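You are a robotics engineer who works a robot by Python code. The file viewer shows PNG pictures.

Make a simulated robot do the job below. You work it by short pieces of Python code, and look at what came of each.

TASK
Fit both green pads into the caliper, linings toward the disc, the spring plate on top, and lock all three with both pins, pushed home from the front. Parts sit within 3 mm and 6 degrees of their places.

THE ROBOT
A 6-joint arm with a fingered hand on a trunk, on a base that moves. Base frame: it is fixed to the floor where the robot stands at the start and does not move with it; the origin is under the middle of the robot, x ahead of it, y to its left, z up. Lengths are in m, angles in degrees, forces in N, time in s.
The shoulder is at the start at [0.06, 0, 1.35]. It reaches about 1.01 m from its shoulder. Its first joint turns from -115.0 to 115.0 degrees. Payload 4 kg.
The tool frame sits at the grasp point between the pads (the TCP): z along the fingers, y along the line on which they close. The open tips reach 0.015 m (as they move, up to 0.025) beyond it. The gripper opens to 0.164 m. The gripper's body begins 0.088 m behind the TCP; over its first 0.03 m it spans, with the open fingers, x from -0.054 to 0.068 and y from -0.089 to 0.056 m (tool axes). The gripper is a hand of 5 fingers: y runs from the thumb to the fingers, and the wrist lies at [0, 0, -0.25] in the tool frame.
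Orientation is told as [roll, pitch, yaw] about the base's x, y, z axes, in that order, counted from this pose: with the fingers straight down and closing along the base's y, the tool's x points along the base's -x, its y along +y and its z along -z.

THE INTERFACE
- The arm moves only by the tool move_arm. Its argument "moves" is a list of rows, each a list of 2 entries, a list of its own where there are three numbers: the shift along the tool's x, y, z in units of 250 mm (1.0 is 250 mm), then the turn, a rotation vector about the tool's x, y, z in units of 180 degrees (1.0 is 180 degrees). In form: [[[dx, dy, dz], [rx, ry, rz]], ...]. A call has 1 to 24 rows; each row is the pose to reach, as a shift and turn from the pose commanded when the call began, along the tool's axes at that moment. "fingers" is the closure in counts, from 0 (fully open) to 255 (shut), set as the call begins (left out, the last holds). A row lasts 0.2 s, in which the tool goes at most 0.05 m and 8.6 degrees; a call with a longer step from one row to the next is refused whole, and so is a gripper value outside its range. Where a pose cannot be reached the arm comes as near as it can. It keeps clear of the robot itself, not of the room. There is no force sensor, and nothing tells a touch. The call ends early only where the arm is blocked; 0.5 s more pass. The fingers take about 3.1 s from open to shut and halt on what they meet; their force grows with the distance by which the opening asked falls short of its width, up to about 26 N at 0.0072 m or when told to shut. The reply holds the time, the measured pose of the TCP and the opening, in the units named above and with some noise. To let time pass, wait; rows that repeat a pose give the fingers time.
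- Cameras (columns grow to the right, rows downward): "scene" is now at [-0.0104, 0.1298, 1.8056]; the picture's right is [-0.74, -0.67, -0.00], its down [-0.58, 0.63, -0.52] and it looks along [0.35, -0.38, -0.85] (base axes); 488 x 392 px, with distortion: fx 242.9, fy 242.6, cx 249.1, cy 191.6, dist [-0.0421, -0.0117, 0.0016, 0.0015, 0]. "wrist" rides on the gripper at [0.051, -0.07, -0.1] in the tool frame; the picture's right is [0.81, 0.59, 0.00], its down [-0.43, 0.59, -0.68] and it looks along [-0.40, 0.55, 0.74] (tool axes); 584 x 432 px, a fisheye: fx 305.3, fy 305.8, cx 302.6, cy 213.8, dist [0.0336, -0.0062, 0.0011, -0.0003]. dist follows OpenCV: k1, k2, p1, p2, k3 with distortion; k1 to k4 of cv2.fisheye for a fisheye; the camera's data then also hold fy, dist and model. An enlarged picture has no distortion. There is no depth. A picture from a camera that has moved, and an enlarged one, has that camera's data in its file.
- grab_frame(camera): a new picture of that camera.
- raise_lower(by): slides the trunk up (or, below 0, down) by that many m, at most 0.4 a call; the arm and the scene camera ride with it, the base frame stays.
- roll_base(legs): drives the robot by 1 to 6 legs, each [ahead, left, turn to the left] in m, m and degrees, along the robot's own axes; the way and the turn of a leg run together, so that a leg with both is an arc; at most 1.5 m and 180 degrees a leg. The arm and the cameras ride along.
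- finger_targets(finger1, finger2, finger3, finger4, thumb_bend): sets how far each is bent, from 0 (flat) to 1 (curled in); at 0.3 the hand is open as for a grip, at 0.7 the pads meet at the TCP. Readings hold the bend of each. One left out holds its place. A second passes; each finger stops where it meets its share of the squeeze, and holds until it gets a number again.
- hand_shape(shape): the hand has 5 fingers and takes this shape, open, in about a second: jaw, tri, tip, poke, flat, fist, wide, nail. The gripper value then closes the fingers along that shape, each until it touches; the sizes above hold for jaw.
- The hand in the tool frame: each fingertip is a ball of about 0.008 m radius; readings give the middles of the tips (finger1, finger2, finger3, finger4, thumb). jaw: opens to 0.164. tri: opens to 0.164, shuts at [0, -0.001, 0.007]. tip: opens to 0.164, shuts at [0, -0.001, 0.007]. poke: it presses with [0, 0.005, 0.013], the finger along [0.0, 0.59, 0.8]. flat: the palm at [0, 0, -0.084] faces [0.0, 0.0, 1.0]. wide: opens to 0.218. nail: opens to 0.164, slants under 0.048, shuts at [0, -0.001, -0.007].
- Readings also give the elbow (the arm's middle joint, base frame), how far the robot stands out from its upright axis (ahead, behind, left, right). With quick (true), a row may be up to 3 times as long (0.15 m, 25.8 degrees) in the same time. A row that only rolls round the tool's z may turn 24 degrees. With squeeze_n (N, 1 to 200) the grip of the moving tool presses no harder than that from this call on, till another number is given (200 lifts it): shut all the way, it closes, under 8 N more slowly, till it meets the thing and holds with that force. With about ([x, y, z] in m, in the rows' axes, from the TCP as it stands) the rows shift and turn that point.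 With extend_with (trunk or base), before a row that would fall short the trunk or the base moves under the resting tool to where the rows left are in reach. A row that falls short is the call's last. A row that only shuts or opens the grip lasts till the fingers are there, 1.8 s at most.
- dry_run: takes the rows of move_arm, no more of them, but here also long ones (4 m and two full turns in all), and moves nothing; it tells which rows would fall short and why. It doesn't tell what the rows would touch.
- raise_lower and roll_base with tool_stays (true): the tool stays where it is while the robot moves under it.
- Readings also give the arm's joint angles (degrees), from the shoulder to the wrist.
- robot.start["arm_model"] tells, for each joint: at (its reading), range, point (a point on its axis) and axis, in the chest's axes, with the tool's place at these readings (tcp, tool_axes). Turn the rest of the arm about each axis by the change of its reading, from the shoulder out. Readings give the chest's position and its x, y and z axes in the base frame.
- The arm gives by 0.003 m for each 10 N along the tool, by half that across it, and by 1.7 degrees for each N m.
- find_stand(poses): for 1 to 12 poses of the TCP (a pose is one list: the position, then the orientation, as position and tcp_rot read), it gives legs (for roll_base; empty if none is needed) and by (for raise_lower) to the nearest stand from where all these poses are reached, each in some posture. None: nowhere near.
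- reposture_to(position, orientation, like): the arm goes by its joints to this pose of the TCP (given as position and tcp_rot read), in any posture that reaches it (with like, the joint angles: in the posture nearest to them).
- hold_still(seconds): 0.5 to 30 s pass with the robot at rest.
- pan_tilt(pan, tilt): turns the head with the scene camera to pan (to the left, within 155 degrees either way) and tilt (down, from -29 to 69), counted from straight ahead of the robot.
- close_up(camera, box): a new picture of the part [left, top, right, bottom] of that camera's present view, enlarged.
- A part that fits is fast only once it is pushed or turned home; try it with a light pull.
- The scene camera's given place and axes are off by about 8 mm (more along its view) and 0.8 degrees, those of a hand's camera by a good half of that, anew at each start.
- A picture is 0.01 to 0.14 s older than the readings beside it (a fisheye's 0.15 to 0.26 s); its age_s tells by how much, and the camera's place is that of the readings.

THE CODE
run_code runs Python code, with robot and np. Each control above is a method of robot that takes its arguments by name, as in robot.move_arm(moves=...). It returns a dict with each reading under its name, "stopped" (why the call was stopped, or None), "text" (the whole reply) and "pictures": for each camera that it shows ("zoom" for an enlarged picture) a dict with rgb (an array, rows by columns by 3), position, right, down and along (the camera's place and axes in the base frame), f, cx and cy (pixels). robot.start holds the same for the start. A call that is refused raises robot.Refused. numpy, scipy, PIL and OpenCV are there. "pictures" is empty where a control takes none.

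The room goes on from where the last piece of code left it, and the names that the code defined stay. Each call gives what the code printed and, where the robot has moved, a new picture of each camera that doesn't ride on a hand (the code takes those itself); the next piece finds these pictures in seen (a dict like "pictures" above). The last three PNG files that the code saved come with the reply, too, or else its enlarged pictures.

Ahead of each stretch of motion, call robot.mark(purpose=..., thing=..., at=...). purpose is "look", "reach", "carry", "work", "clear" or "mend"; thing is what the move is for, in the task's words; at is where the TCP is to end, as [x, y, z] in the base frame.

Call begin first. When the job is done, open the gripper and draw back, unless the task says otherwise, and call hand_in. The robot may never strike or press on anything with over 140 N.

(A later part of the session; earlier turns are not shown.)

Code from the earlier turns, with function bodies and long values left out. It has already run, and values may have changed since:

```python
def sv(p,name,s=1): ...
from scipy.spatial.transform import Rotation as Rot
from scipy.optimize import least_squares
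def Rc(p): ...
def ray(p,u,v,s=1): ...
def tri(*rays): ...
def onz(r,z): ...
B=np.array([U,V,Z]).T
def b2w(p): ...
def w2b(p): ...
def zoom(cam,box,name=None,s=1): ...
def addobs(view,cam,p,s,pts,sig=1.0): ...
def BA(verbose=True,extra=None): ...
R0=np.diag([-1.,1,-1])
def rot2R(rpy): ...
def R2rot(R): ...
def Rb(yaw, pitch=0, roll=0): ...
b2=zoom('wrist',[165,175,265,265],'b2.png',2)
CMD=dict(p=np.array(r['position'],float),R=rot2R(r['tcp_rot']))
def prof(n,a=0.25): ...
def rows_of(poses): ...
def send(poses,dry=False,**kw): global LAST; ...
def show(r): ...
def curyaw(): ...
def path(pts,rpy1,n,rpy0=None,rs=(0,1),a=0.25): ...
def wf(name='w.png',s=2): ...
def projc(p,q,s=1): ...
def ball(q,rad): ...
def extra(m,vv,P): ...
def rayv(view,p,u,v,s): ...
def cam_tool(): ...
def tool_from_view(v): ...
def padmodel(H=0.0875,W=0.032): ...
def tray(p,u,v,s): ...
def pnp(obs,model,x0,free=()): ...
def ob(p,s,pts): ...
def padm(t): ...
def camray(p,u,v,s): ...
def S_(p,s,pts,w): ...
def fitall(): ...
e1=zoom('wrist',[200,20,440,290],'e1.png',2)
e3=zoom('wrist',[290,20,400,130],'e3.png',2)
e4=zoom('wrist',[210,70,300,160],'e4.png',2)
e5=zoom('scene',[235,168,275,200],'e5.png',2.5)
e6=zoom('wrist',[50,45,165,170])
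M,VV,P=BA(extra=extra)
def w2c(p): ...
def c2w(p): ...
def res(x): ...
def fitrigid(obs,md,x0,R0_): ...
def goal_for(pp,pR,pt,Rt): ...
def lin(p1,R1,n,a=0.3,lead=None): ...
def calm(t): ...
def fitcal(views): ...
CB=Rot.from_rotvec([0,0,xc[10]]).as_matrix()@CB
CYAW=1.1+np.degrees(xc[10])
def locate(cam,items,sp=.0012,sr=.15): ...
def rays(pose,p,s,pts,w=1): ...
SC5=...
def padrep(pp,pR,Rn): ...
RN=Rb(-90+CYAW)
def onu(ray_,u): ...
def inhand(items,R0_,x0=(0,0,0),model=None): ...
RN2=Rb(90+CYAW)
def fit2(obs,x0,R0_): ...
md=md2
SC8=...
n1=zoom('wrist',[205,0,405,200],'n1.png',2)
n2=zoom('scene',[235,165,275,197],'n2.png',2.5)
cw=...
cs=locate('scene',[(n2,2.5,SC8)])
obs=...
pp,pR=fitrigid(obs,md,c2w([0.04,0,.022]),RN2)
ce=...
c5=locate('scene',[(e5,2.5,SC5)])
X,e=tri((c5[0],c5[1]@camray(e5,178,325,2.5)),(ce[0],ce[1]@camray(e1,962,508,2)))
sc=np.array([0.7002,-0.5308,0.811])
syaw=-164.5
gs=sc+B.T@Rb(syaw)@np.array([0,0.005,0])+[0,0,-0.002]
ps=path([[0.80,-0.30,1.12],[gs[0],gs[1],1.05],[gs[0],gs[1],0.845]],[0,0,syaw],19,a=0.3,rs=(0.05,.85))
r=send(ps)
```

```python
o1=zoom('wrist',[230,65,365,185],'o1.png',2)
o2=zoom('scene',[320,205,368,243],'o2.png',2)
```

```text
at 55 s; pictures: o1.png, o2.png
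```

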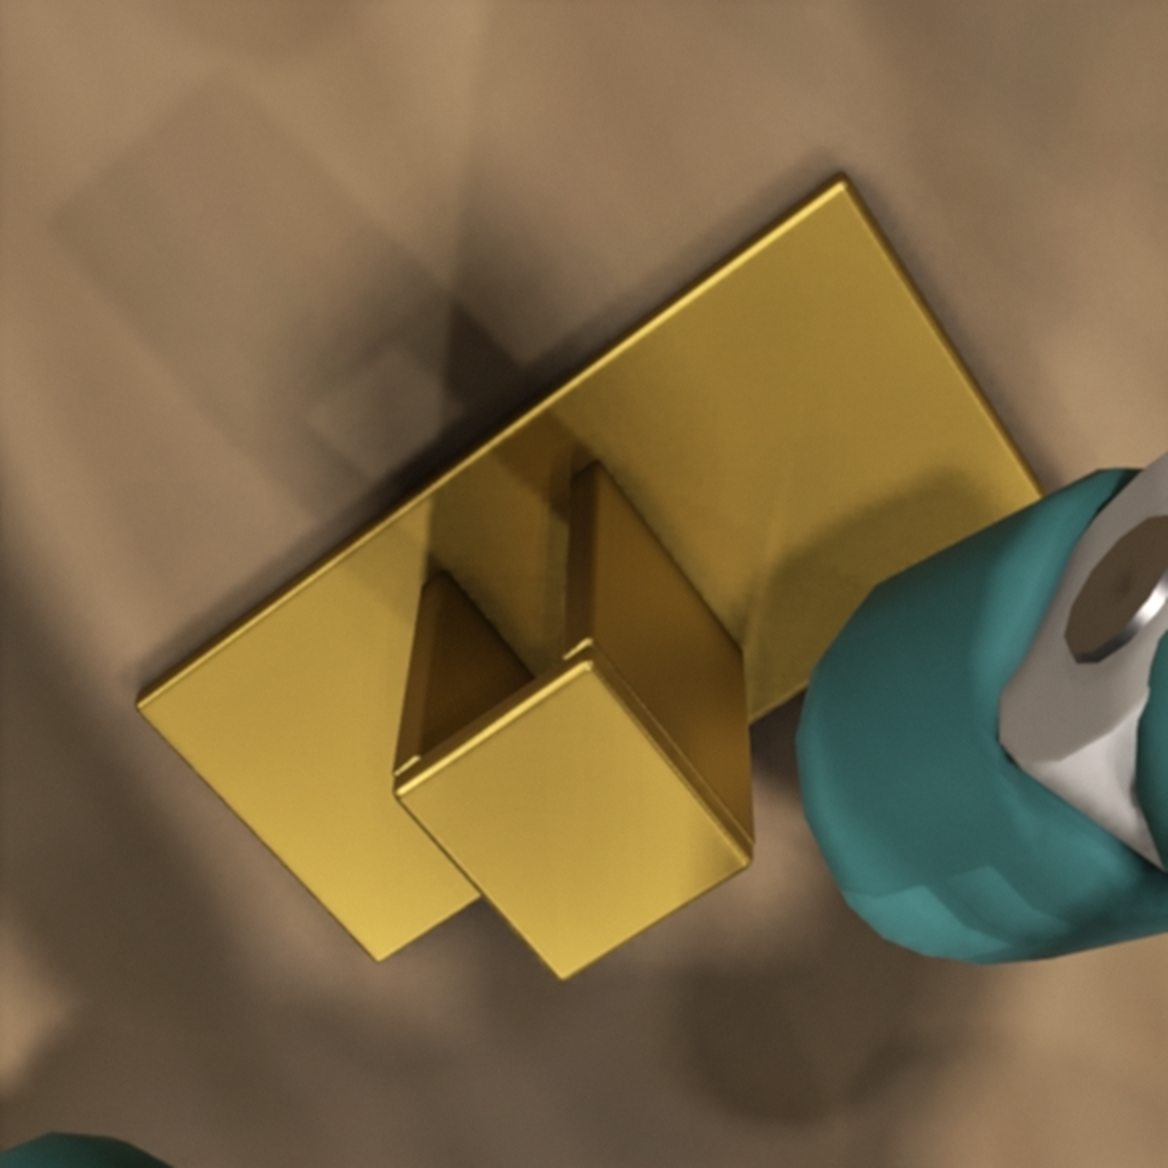

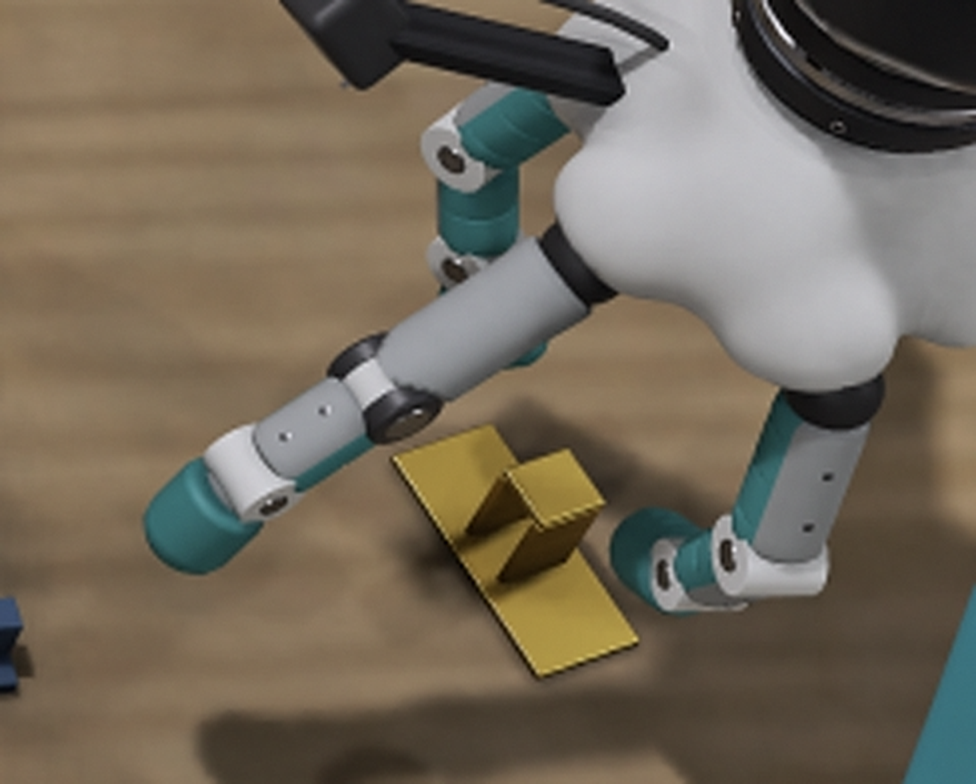

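```python
def spm(t):
    L,W,H,a,b=t
    return {k:np.array(v) for k,v in dict(sBL=(L,-W,H),sFL=(-L,-W,H),sFR=(-L,W,H),sBR=(L,W,H),kBL=(a,-b,0),kFL=(-a,-b,0),kFR=(-a,b,0),kBR=(a,b,0)).items()}
def campose(cam,p):
    c=M[cam];return np.array(p['position'])+Rc(p)@c[:3],Rc(p)@Rot.from_rotvec(c[3:]).as_matrix()
O1=dict(sBL=(843,180),sFL=(138,708),sFR=(379,962),kBL=(590,662),kFL=(397,795),kFR=(563,980),kBR=(750,863))
groups=[(rays(campose('wrist',o1),o1,2,O1),1),
 (rays(campose('scene',o2),o2,2,dict(sBL=(392,458),sBR=(492,425),sFR=(638,641),sFL=(540,676),kBL=(506,470),kBR=(569,450),kFR=(606,503),kFL=(541,524))),.5),
 (rays(VV['w5'],e6,2,dict(sFL=(333,835),sBL=(599,960),sBR=(581,1023),sFR=(322,906),kFL=(367,955),kBL=(433,982),kBR=(427,1025),kFR=(359,995))),.5),
 (rays(VV['w1'],b2,2,dict(sFR=(204,155),sFL=(338,227),sBL=(208,414),sBR=(79,348),kFR=(132,340),kFL=(217,380),kBL=(185,430),kBR=(100,386))),.5)]
def res(x):
    m=spm(x[:5]);R=Rb(syaw+np.degrees(x[8]));out=[]
    for i,(g_,w) in enumerate(groups):
        e=x[9+3*i:12+3*i];out.append(e/.001*.2)
        for n,(o,d),_ in g_:
            q=x[5:8]+R@m[n]-o-e;out.append(w*(q/np.linalg.norm(q)-d)*np.linalg.norm(q)*1e3)
    return np.concatenate(out)
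s=least_squares(res,np.r_[.0314,.0139,.03,.0073,.0088,b2w(sc),0,np.zeros(12)],x_scale=1e-3)
print(s.x[:5]*1e3,w2b(s.x[5:8]),np.degrees(s.x[8]),s.x[9:].reshape(-1,3)*1e3,np.sqrt(np.mean(s.fun**2)*3))
SM=spm(s.x[:5]); sp_=s.x[5:8]; syaw2=syaw+np.degrees(s.x[8])
a,b=inhand([(o1,2,O1)],np.eye(3),x0=(0,0,.035),model=SM)
```

```text
[31.4426 14.0142 29.7423  7.6226  8.6395] [ 0.7006 -0.53    0.8099] 0.07464703459603435 [[-1.8873 -1.197  -0.1164]
 [ 1.5256  1.2776 -0.1979]
 [ 0.7011 -0.7476  0.5719]
 [-0.3394  0.667  -0.2575]] 0.17325430921960353
res [0.05 0.07 0.06 0.03 0.04 0.01 0.06]
in hand mm [ 2.0049 -8.0435 33.8598] deg [ 0.0066  0.2305 -0.482 ]
at 55 s; pictures: none, as the robot has not moved
```

```python
r=send(lin(CMD['p']+CMD['R']@[0.0016,-0.0028,0.036],CMD['R'],5,lead=.6))
o3=zoom('wrist',[200,70,420,290],'o3.png',2)
r=robot.finger_targets(finger1=0.72,finger4=0.72); print(r['fingertips'],r['bend'],r['grip_width'])
o4=zoom('wrist',[200,70,420,290],'o4.png',2)
```

```text
t 55.9 stopped None pos_b [ 0.7024 -0.5336  0.8076] err mm [ 0.  -1.1 -1.4] rot err [ 0.17  0.15 -0.1 ] grip 0.0986 joints [33.9, 80.1, 0.0, 65.8, 0.0, 34.1, 41.1] chest [0.0641, -0.2274, 1.3492]
[[0.0142, -0.0045, 0.0081], [0.0672, 0.0922, -0.0077], [-0.0686, 0.0957, -0.0109], [-0.0135, -0.0052, 0.0087], [0.0002, -0.1184, -0.0131]] [0.66, 0.11, 0.0, 0.66, 0.0] 0.1019
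at 57 s; pictures: scene, o3.png, o4.png
```

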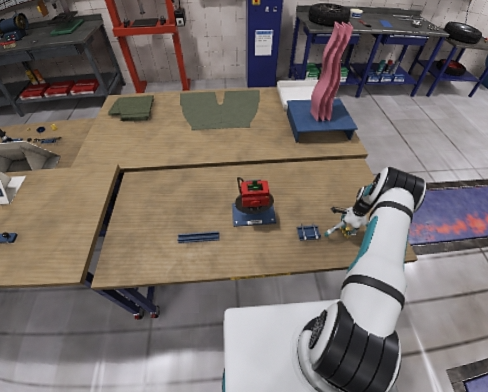

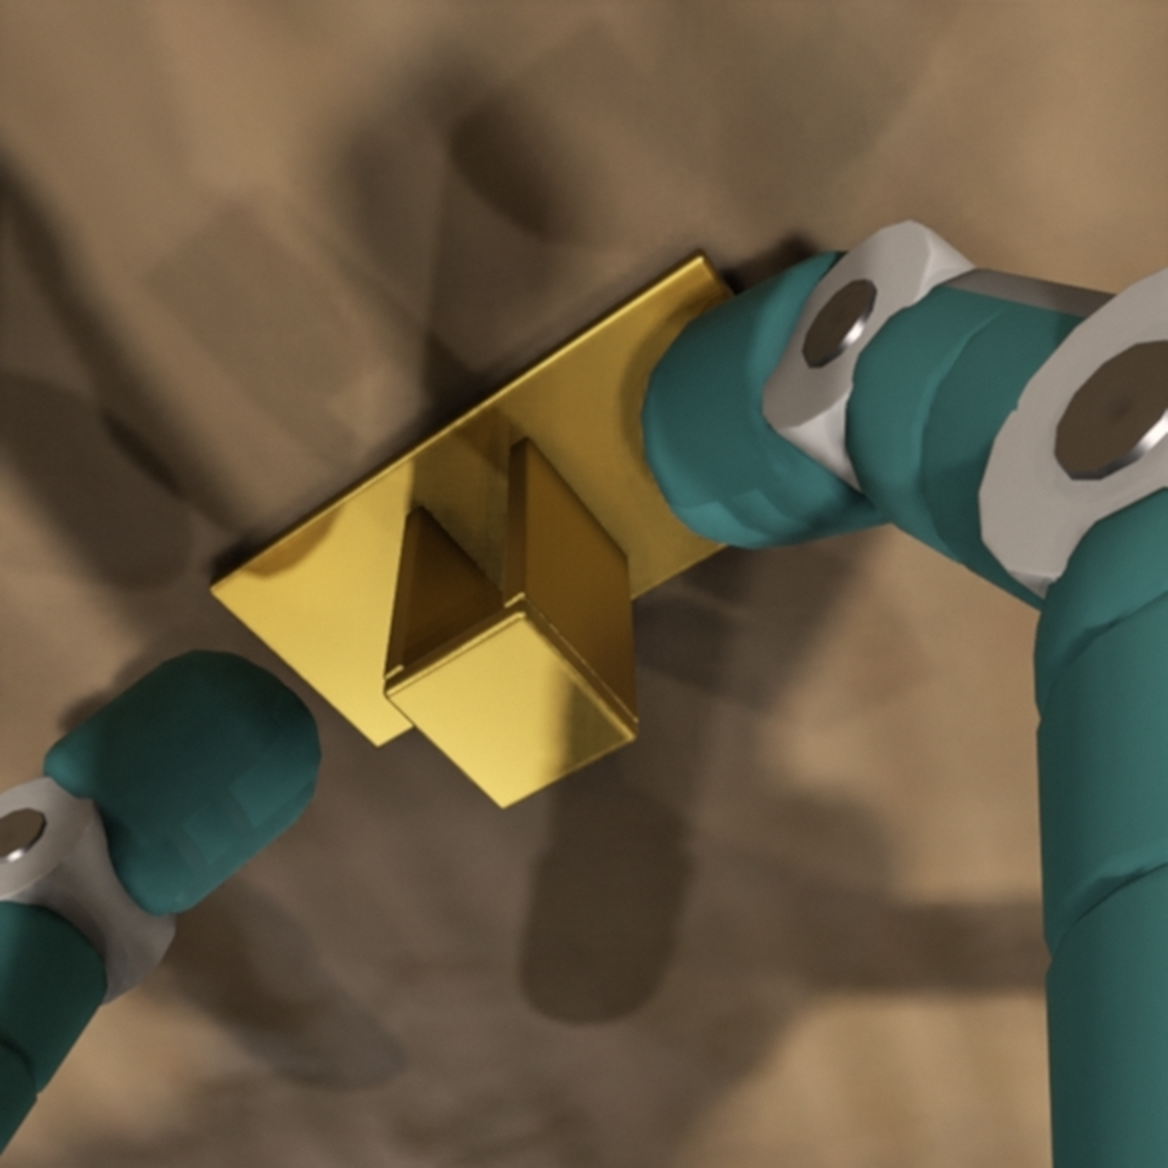

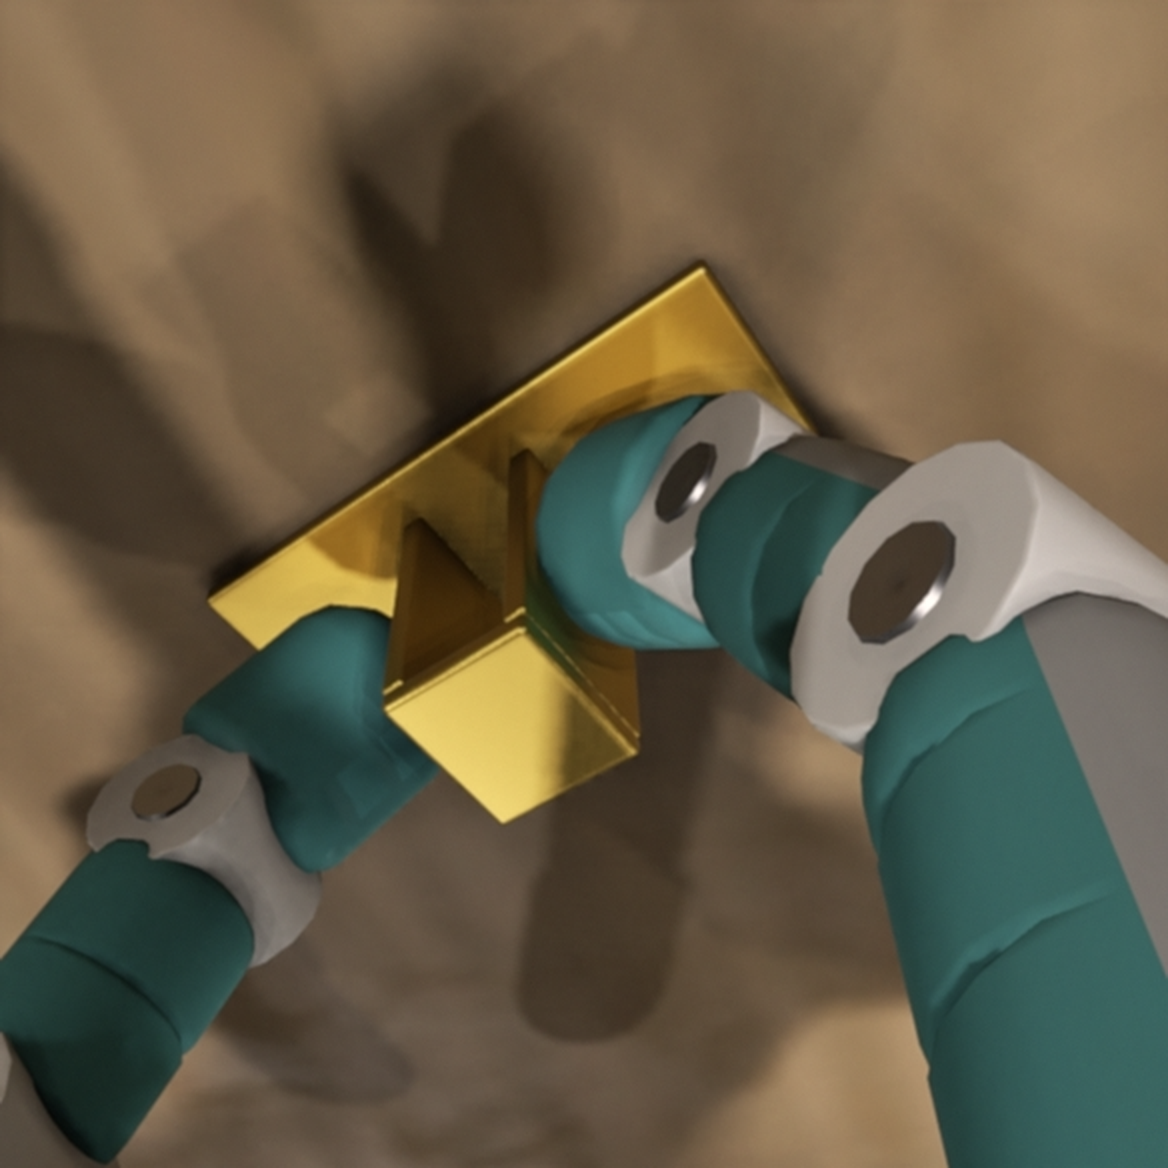

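```python
a,b=inhand([(o4,2,dict(sBL=(704,266),sFL=(208,601),kBL=(524,626),kFL=(386,712),kFR=(504,824),kBR=(638,752)))],np.eye(3),model=SM)
robot.mark(purpose='carry',thing='spring plate',at=[float(x) for x in c2w([0.025,0,0.009])])
r=send(lin(CMD['p']+[0,0,0.035],CMD['R'],4)); print(r['fingertips'],r['bend'])
o5=zoom('wrist',[200,70,420,290],'o5.png',2)
```

```text
res [0.02 0.06 0.16 0.18 0.07 0.06]
in hand mm [ 0.212  -3.7376 -3.8378] deg [-0.0233  0.2057 -0.4781]
t 58.3 stopped None pos_b [ 0.7026 -0.5331  0.8427] err mm [ 0.3 -0.6 -1.3] rot err [ 0.1   0.03 -0.1 ] grip 0.1035 joints [33.9, 74.9, 0.0, 70.6, 0.0, 34.5, 41.1] chest [0.064, -0.2273, 1.3492]
[[0.0143, -0.0025, 0.0092], [0.0672, 0.0922, -0.0077], [-0.0686, 0.0957, -0.0109], [-0.0134, -0.0025, 0.0088], [0.0002, -0.1184, -0.0131]] [0.66, 0.11, 0.0, 0.66, 0.0]
at 58 s; pictures: scene, o5.png
```

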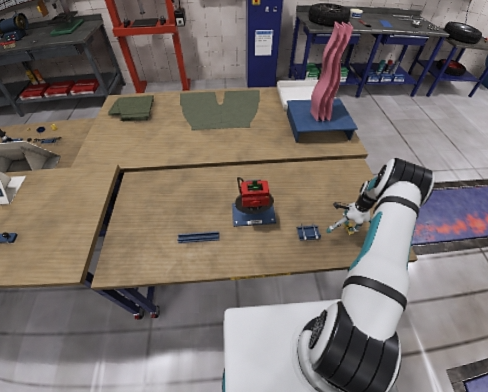

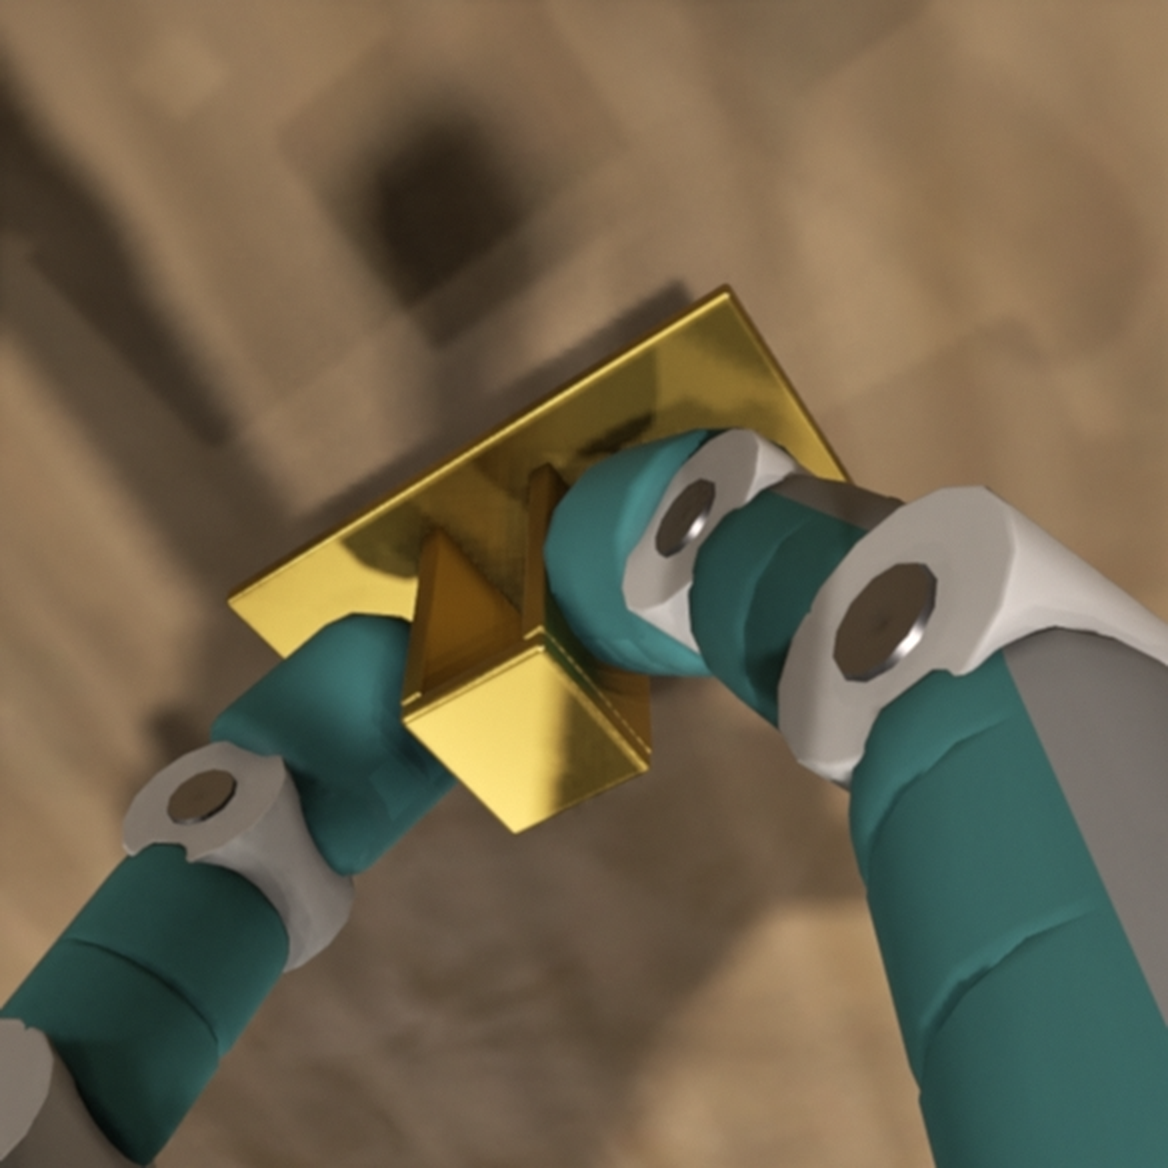

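```python
a,b=inhand([(o5,2,dict(sBL=(728,290),sFL=(228,602),kBL=(542,645),kFL=(404,721),kFR=(517,834),kBR=(650,768)))],np.eye(3),model=SM)
RS=Rb(-90+CYAW)
R1=RS@b.T; p1=c2w([0.0198,0,0.066])-R1@a
e=Rot.from_matrix(B.T@R1@R0.T).as_euler('xyz',degrees=True); h=w2b(p1); print(h,e)
c=w2b(CMD['p'])
ps=path([[c[0],c[1],1.02],[0.78,-0.36,1.14],[h[0],h[1],1.17],h],e,19,a=0.3,rs=(0.05,.85))
print(np.array([w2b(p) for p,_ in ps])[1::2])
r=send(ps); print(r['fingertips'],r['bend'])
q1=zoom('wrist',[205,0,425,240],'q1.png',2)
q2=zoom('scene',[235,165,275,197],'q2.png',2.5)
```

```text
res [0.04 0.06 0.07 0.05 0.14 0.05]
in hand mm [-0.1488 -0.9868 -2.8613] deg [0.0946 1.5338 0.6372]
[ 0.8218 -0.0972  1.0676] [  0.0861  -1.5343 -88.1868]
[[ 0.7026 -0.5319  0.8604]
 [ 0.7062 -0.5232  0.9085]
 [ 0.72   -0.4874  0.9799]
 [ 0.7417 -0.4233  1.0437]
 [ 0.7651 -0.3452  1.0888]
 [ 0.7877 -0.2591  1.1165]
 [ 0.8078 -0.1705  1.1226]
 [ 0.8194 -0.1112  1.1004]
 [ 0.8218 -0.0973  1.0717]]
t 63.2 stopped None pos_b [ 0.823  -0.0973  1.0668] err mm [ 1.2 -0.1 -0.8] rot err [-0.07  0.08 -0.12] grip 0.1034 joints [-8.8, 50.9, 0.0, 78.1, -1.8, 51.0, 8.7] chest [0.0643, -0.2245, 1.3489]
[[0.0137, -0.0018, 0.0085], [0.0672, 0.0922, -0.0077], [-0.0686, 0.0957, -0.0109], [-0.0134, -0.0025, 0.0088], [0.0002, -0.1184, -0.0131]] [0.66, 0.11, 0.0, 0.66, 0.0]
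at 63 s; pictures: scene, q1.png, q2.png
```

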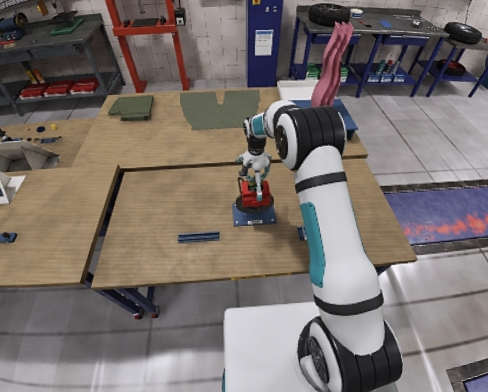

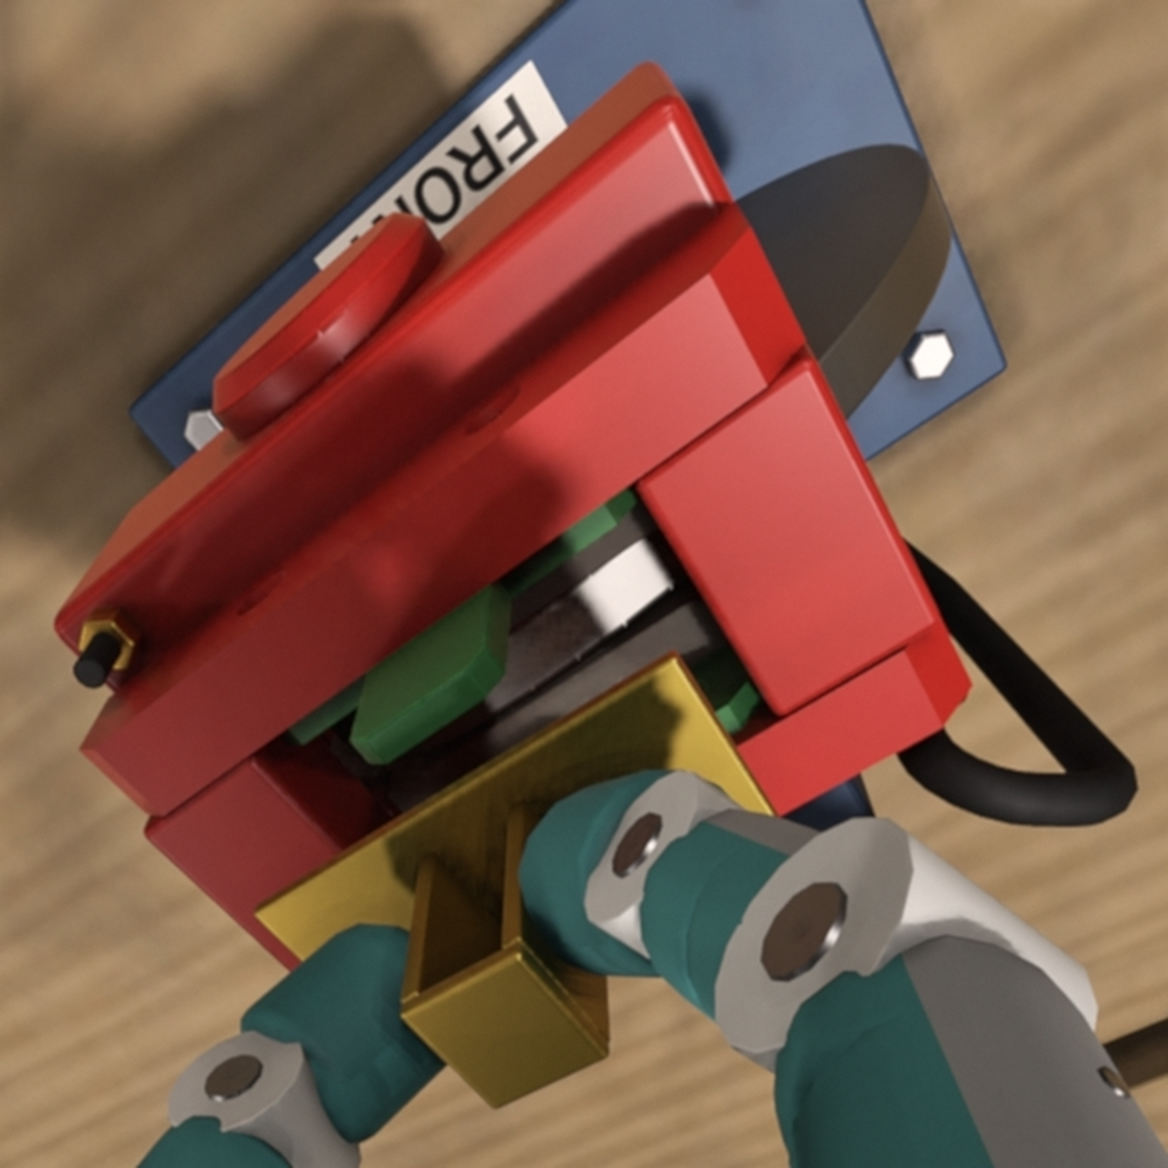

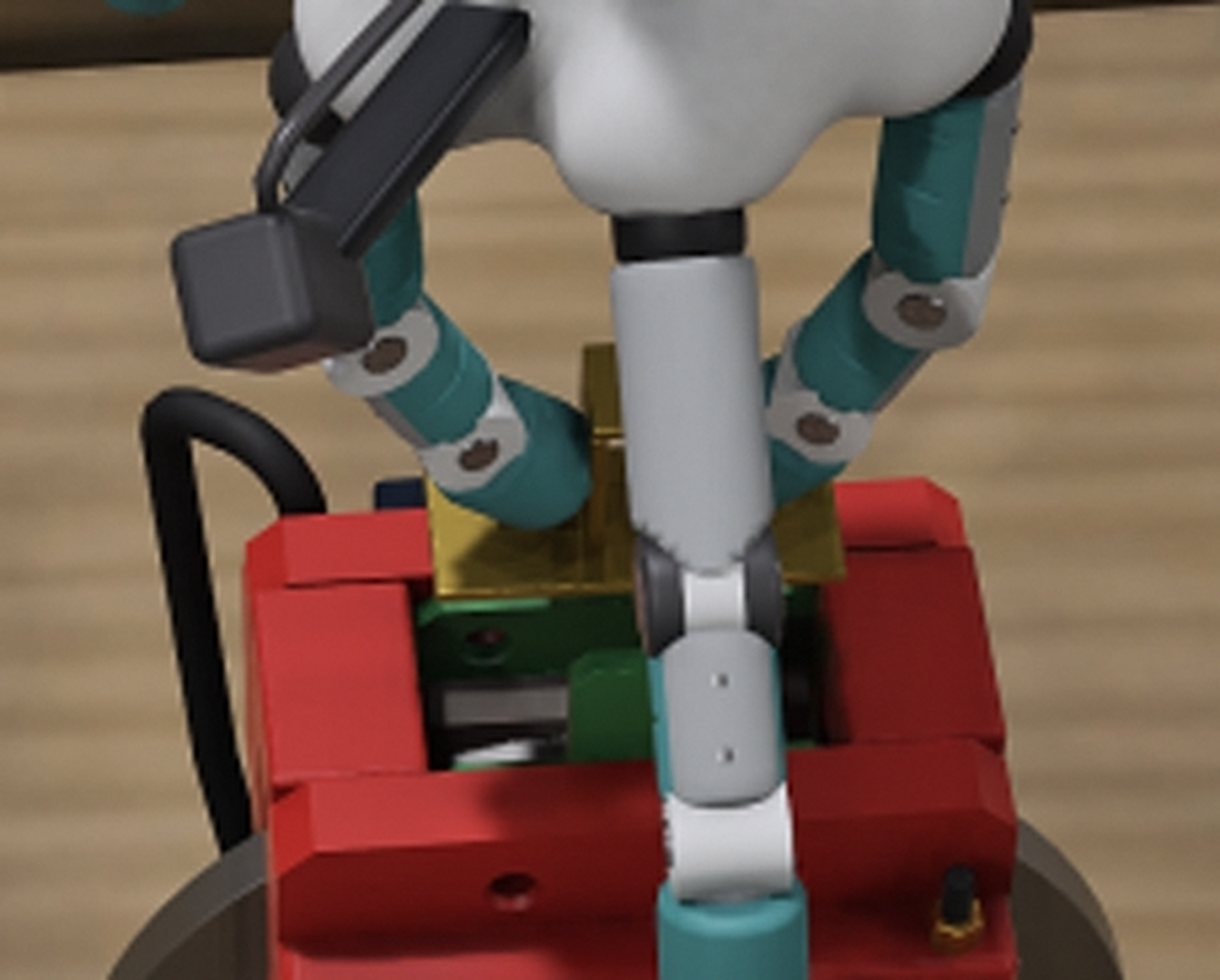

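```python
cw=locate('wrist',[(q1,2,dict(fL1=(710,276),fL2=(768,387),fL0=(752,229),rL2=(904,648),rL1=(943,727),rL0=(972,684),fR2=(162,815),fR0=(80,747),hFL=(493,409),hFR=(260,594)))],sp=.002)
cs=locate('scene',[(q2,2.5,{k:v for k,v in SC8.items() if k!='hFR'})])
Q1=dict(sBL=(679,655),sFL=(255,915),kBL=(519,950),kFL=(402,1016),kFR=(495,1108),kBR=(609,1053))
obs=rays(cw,q1,2,Q1)+rays(cs,q2,2.5,dict(sBL=(437,592),sFL=(846,575),kBL=(593,436),kBR=(583,344)),.5)
pp,pR=fitrigid(obs,SM,CMD['p'],RS)
def sprep(pp,pR):
    print('top',w2c(pp)*1e3,'rot',np.degrees(CB.T@Rot.from_matrix(pR@RS.T).as_rotvec()))
    for n in ('sBL','sFL','sFR','sBR'): print(n,w2c(pp+pR@SM[n])*1e3)
sprep(pp,pR)
a,b=inhand([(q1,2,Q1)],np.eye(3),model=SM)
cp,cR=cam_tool(); Rt=cw[1]@cR.T; tcp=cw[0]-Rt@cp; print('tcp seen',w2c(tcp)*1e3,'cmd',w2c(CMD['p'])*1e3); sprep(tcp+Rt@a,Rt@b)
```

```text
wrist shift [ 1.1  0.4 -0.5] [ 0.05 -0.09 -0.01] res px [1.1 1.  0.9 1.1 0.1 1.3 1.  0.3 1.2 0.5]
scene shift [0.  0.1 0.2] [ 0.03 -0.04 -0.02] res px [0.7 0.7 0.3 0.2 0.9 0.7 0.3 0.  0.1 0.1]
res [0.42 0.14 0.05 0.37 0.11 0.16 0.15 0.41 0.52 0.1 ]
top [21.4961  0.4836 64.3416] rot [-0.2029 -0.241  -0.8593]
sBL [ 8.0796 32.0263 34.43  ]
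sFL [  7.136  -30.8514  34.6507]
sFR [ 35.1611 -31.2715  34.7693]
sBR [36.1047 31.6062 34.5487]
res [0.16 0.06 0.07 0.28 0.13 0.22]
in hand mm [ 0.2074 -1.3783 -3.4962] deg [-0.4324  1.4204  1.0977]
tcp seen [22.3739  0.6482 61.7557] cmd [20.7902  0.0832 63.1372]
top [20.9909  0.9397 65.244 ] rot [-0.1191 -0.4892 -0.6814]
sBL [ 7.606  32.4831 35.3192]
sFL [  6.8576 -30.3974  35.4468]
sFR [ 34.883  -30.7305  35.6865]
sBR [35.6315 32.1501 35.5589]
at 63 s; pictures: none, as the robot has not moved
```

```python
pp=c2w([.0213,.0006,.0647]); pR=Rot.from_rotvec(CB@np.radians([-.15,-.35,-.8])).as_matrix()@RS
p1,R1=goal_for(pp,pR,c2w([0.0198,0,0.037]),RS)
r=send(lin(p1,R1,7,lead=0.15)); print(r['fingertips'],r['bend'])
q3=zoom('wrist',[195,10,435,270],'q3.png',2)
q4=zoom('scene',[235,165,275,197],'q4.png',2.5)
```

```text
t 65.1 stopped None pos_b [ 0.8201 -0.098   1.0394] err mm [-0.2 -0.2 -0.5] rot err [-0.21 -0.17 -0.32] grip 0.1034 joints [-8.8, 53.4, 0.0, 78.1, -2.0, 48.7, 8.0] chest [0.0643, -0.2244, 1.3489]
[[0.0137, -0.0018, 0.0085], [0.0672, 0.0922, -0.0077], [-0.0686, 0.0957, -0.0109], [-0.0134, -0.0025, 0.0088], [0.0002, -0.1184, -0.0131]] [0.66, 0.11, 0.0, 0.66, 0.0]
at 65 s; pictures: scene, q3.png, q4.png
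```

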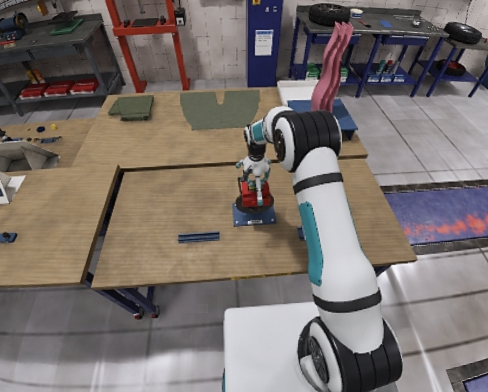

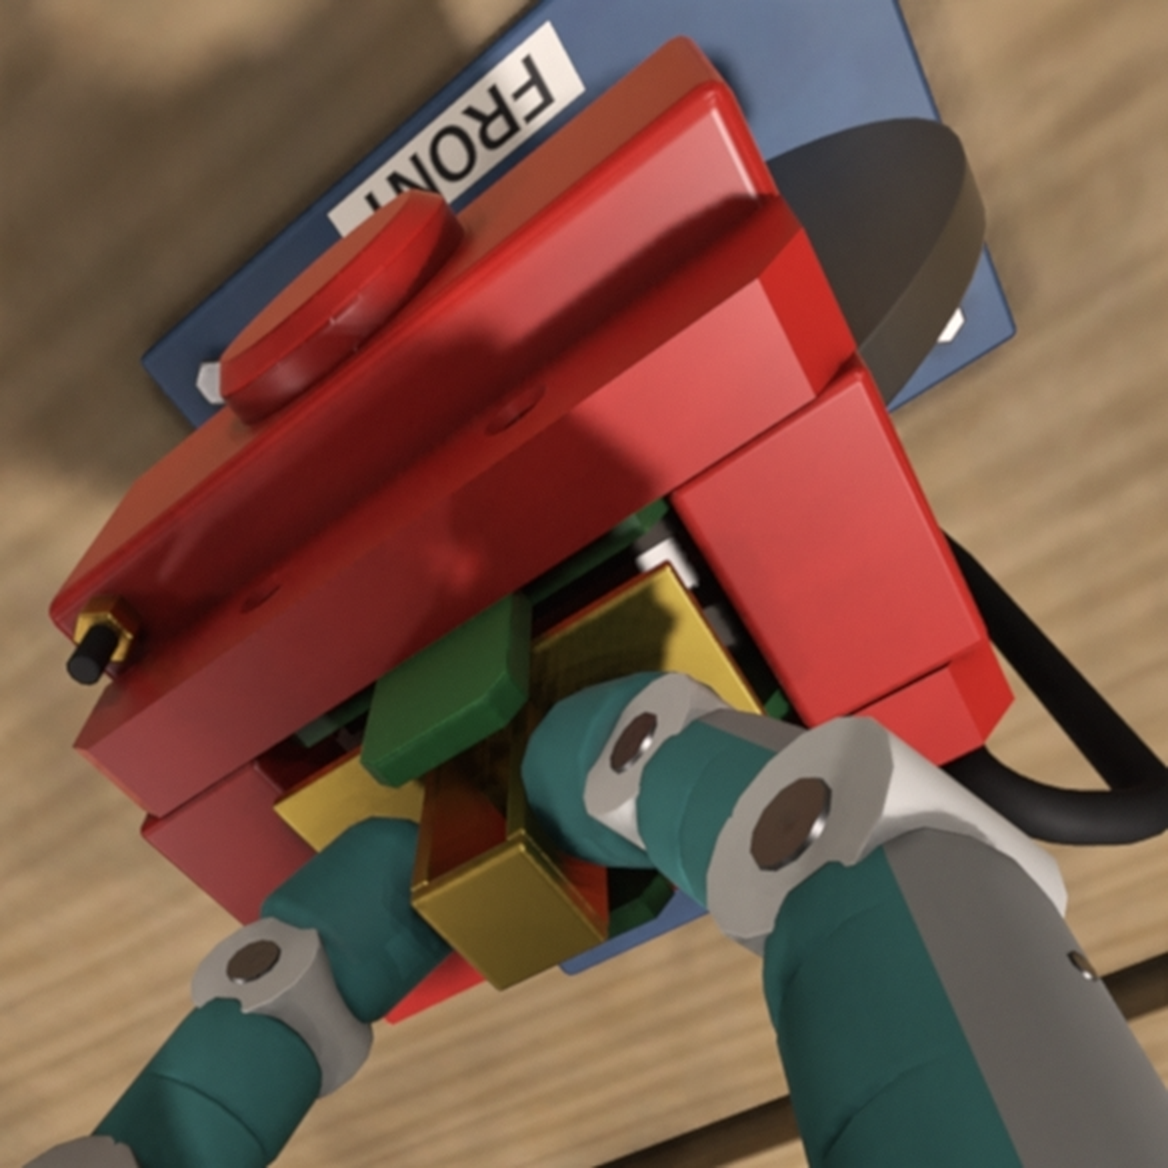

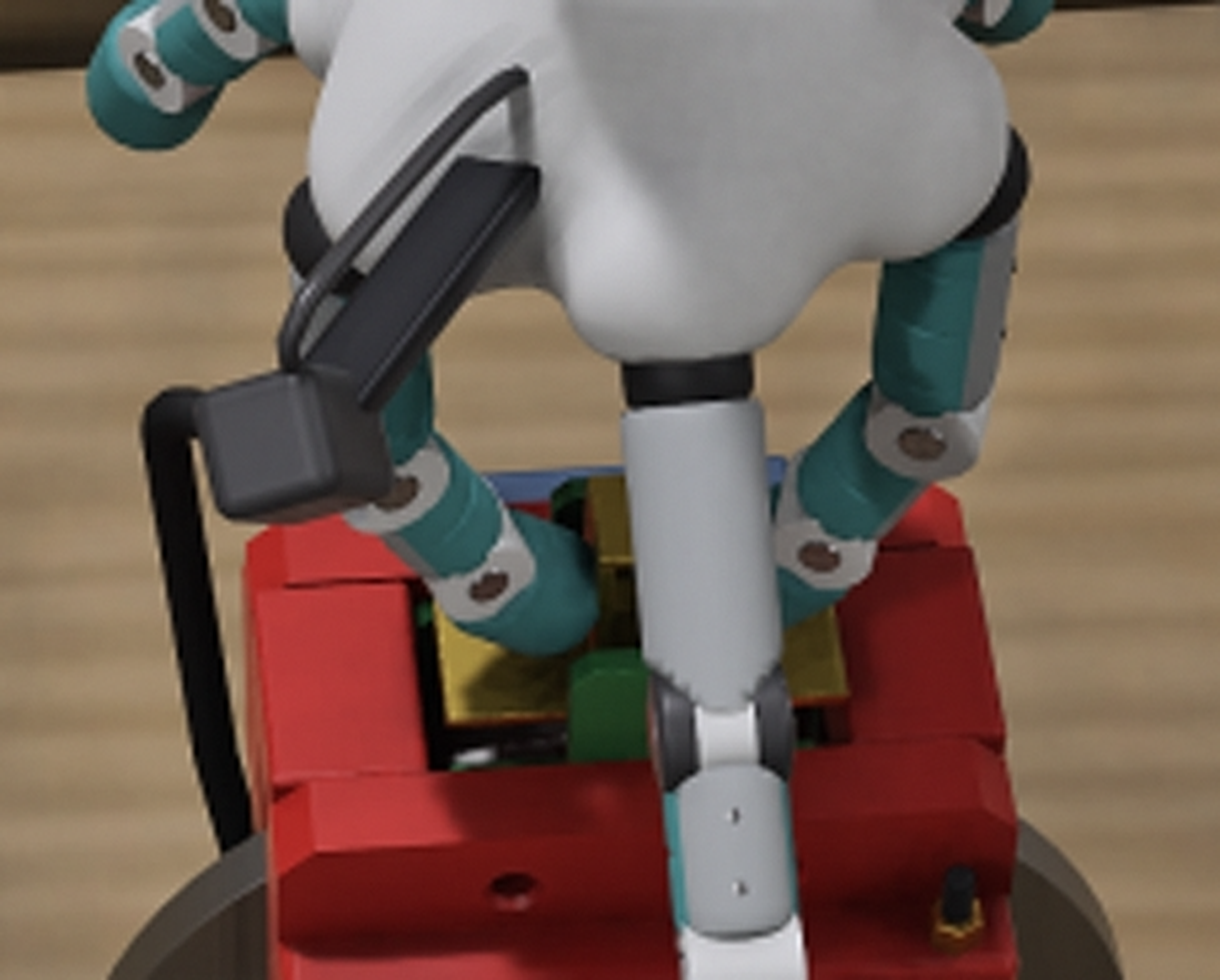

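```python
cw=locate('wrist',[(q3,2,dict(fL1=(758,279),fL2=(816,400),fL0=(802,228),rL2=(947,661),rL1=(985,745),rL0=(1015,698),fR2=(162,817),fR0=(74,746),hFL=(515,408),hFR=(262,596),rR1=(391,1025)))],sp=.002)
cs=locate('scene',[(q4,2.5,{k:v for k,v in SC8.items() if k not in('hFR','rR1','rL1','rR2')})])
Q3=dict(sBL=(668,564),sFL=(274,807),kBL=(522,842),kFL=(412,902),kFR=(499,990),kBR=(607,940))
obs=rays(cw,q3,2,Q3)+rays(cs,q4,2.5,dict(sBL=(447,719),sFL=(850,696),kBL=(600,560),kBR=(590,477)),.5)
pp,pR=fitrigid(obs,SM,CMD['p'],RS); sprep(pp,pR)
cpos=w2c(pp)
if abs(cpos[1])<.003 and abs(cpos[0]-.0198)<.003:
    d=np.array([.0198,0,.0102])-cpos; print(d)
    r=send(lin(CMD['p']+CB@d,CMD['R'],7,lead=0.15)); print(r['fingertips'],r['bend'])
    q5=zoom('wrist',[195,10,435,270],'q5.png',2)
    q6=zoom('scene',[235,165,275,197],'q6.png',2.5)
```

```text
wrist shift [ 0.4  0.6 -1. ] [ 0.07 -0.09 -0.1 ] res px [0.4 1.9 0.5 2.9 0.7 1.2 0.9 0.6 1.6 2.4 1. ]
scene shift [0.  0.1 0.2] [ 0.03 -0.04 -0.01] res px [0.6 0.6 0.3 0.2 0.9 0.7 0.1]
res [0.15 0.08 0.15 0.07 0.14 0.23 0.11 0.31 0.02 0.16]
top [19.381  -1.1336 36.369 ] rot [-0.1246  0.4248  0.0288]
sBL [ 5.1306 30.2373  6.6631]
sFL [  5.1627 -32.6477   6.7998]
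sFR [ 33.1904 -32.6339   6.5919]
sBR [33.1583 30.2511  6.4553]
[ 0.0004  0.0011 -0.0262]
t 66.6 stopped None pos_b [ 0.8193 -0.0962  1.0125] err mm [-1.4  0.5 -1.3] rot err [-0.21 -0.17 -0.32] grip 0.103 joints [-8.9, 56.2, 0.0, 77.1, -2.1, 46.9, 8.2] chest [0.0643, -0.2244, 1.3489]
[[0.0137, -0.0018, 0.0085], [0.0672, 0.0922, -0.0077], [-0.0686, 0.0957, -0.0109], [-0.0134, -0.0025, 0.0088], [0.0002, -0.1184, -0.0131]] [0.66, 0.11, 0.0, 0.66, 0.0]
at 67 s; pictures: scene, q5.png, q6.png
```

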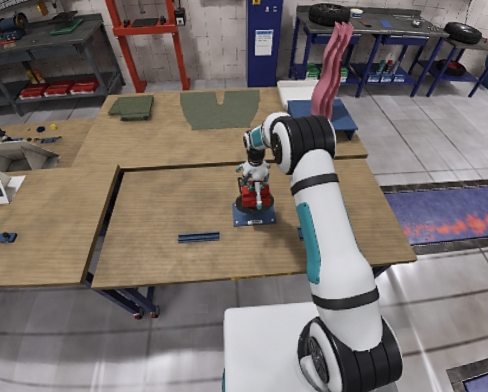

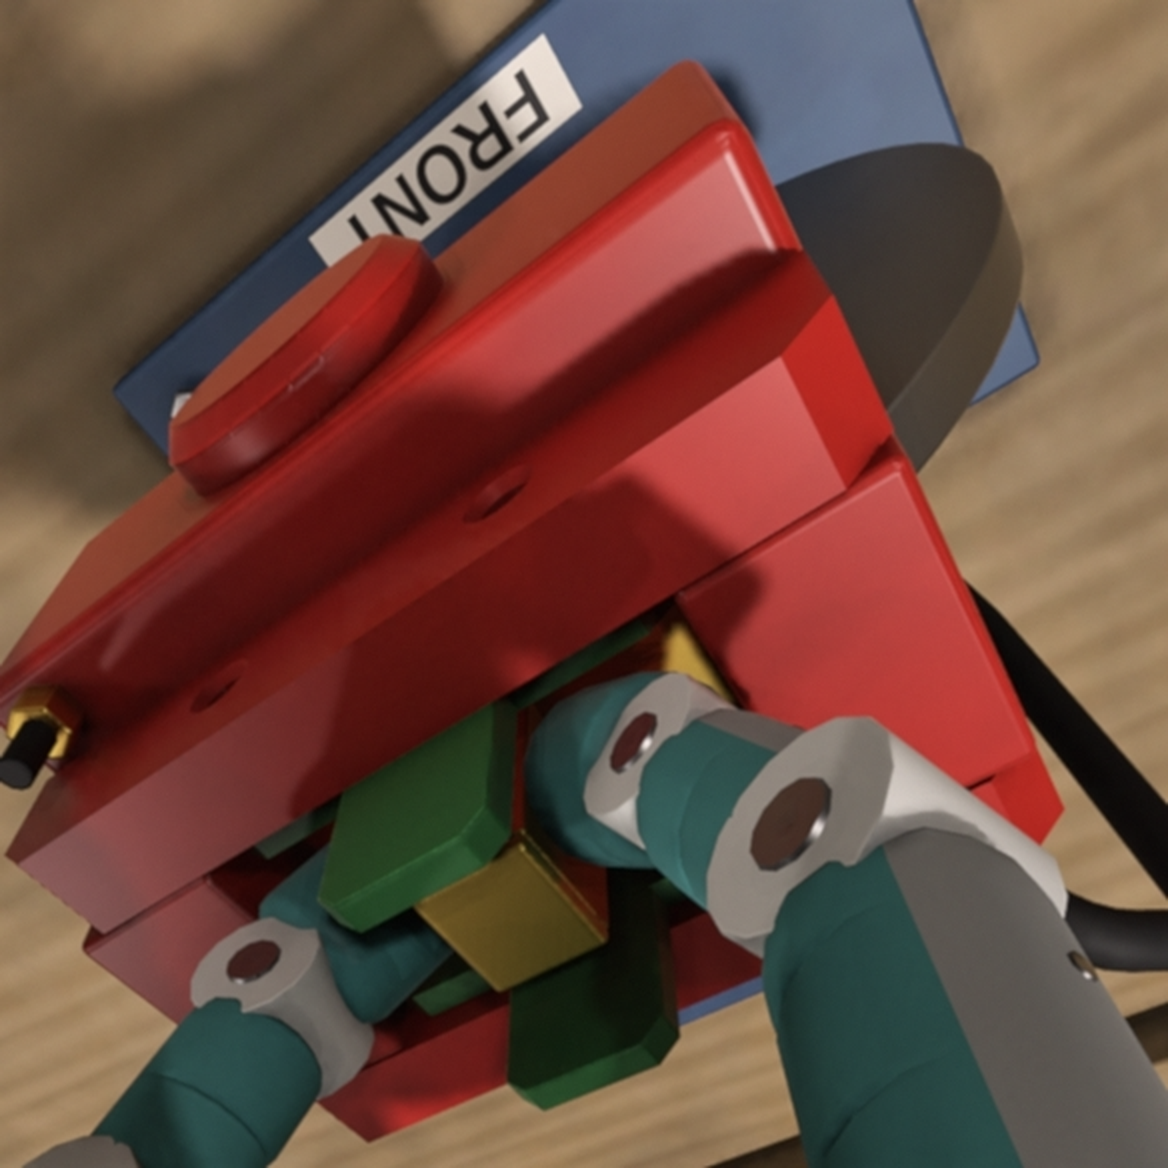

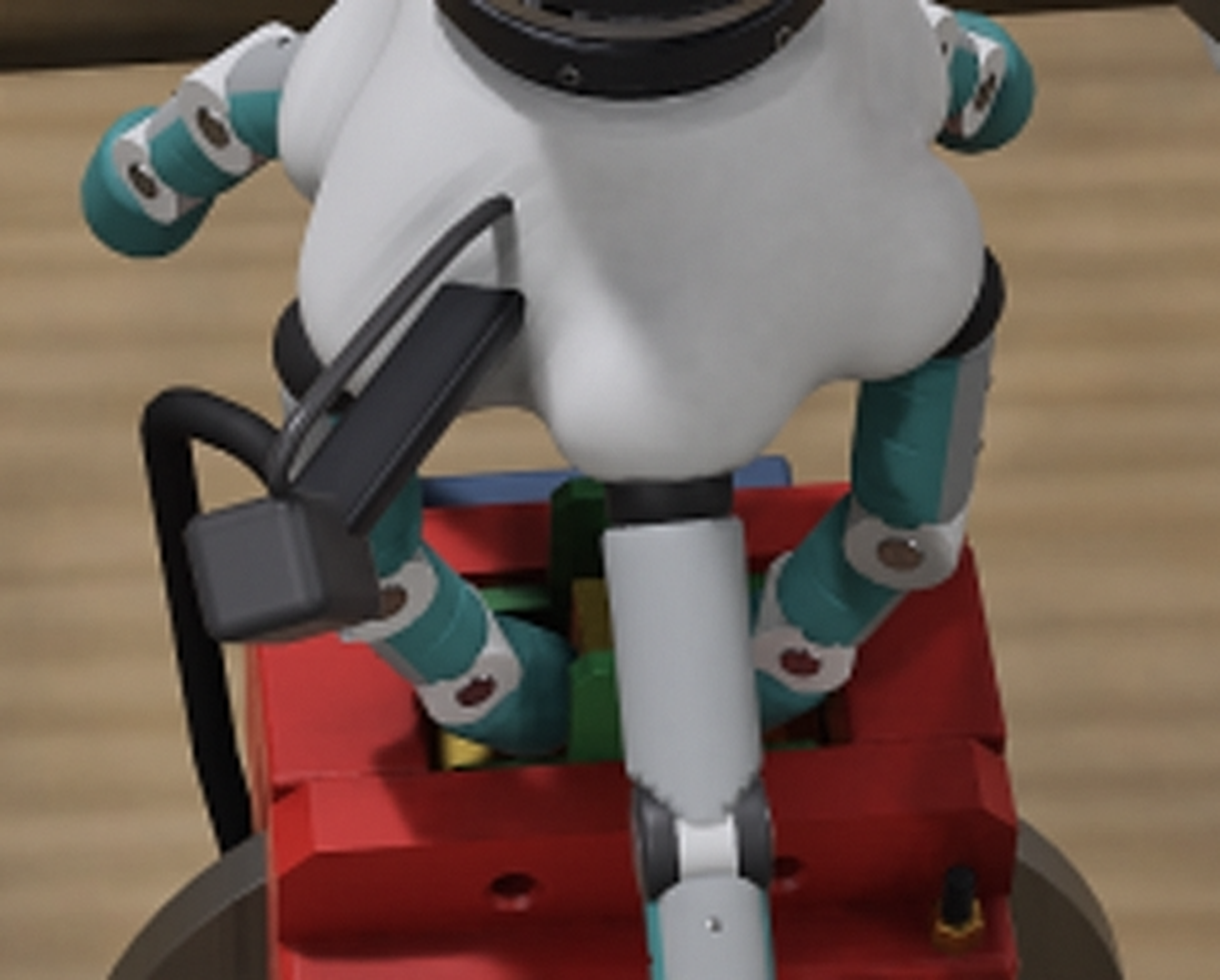

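```python
cw=locate('wrist',[(q5,2,dict(fL1=(780,357),fL2=(847,488),fL0=(833,297),rL0=(1064,807),fR2=(104,932),fR0=(5,855),hFL=(496,495),hFR=(219,687),rR1=(369,1141)))],sp=.002)
cp,cR=cam_tool(); Rt=cw[1]@cR.T; tcp=cw[0]-Rt@cp; print('tcp seen',w2c(tcp)*1e3,'cmd',w2c(CMD['p'])*1e3); sprep(tcp+Rt@a,Rt@b)
zt_=w2c(tcp+Rt@a)[2]
if zt_<0.0135:
    robot.mark(purpose='clear',thing='spring plate',at=[float(x) for x in CMD['p']+[0,0,0.055]])
    r=robot.finger_targets(finger1=0.638,finger4=0.638); print(r['fingertips'],r['bend'])
    q7=zoom('wrist',[195,10,435,270],'q7.png',2)
```

```text
wrist shift [-0.   0.1  0.1] [ 0.02 -0.11 -0.12] res px [0.8 0.6 0.8 1.7 0.4 0.6 1.5 0.5 0.7]
tcp seen [20.3291  0.386   9.1254] cmd [19.7069  0.6137  9.27  ]
top [18.9514  0.6603 12.6172] rot [-0.1641 -0.3361  0.1546]
sBL [  5.0274  31.9797 -17.297 ]
sFL [  5.1966 -30.9049 -17.1164]
sFR [ 33.2245 -30.8291 -16.9521]
sBR [ 33.0553  32.0556 -17.1327]
[[0.0207, -0.0071, 0.0077], [0.0672, 0.0922, -0.0077], [-0.0686, 0.0957, -0.0109], [-0.0195, -0.006, 0.0065], [0.0002, -0.1184, -0.0131]] [0.63, 0.11, 0.0, 0.63, 0.0]
at 68 s; pictures: scene, q7.png
```

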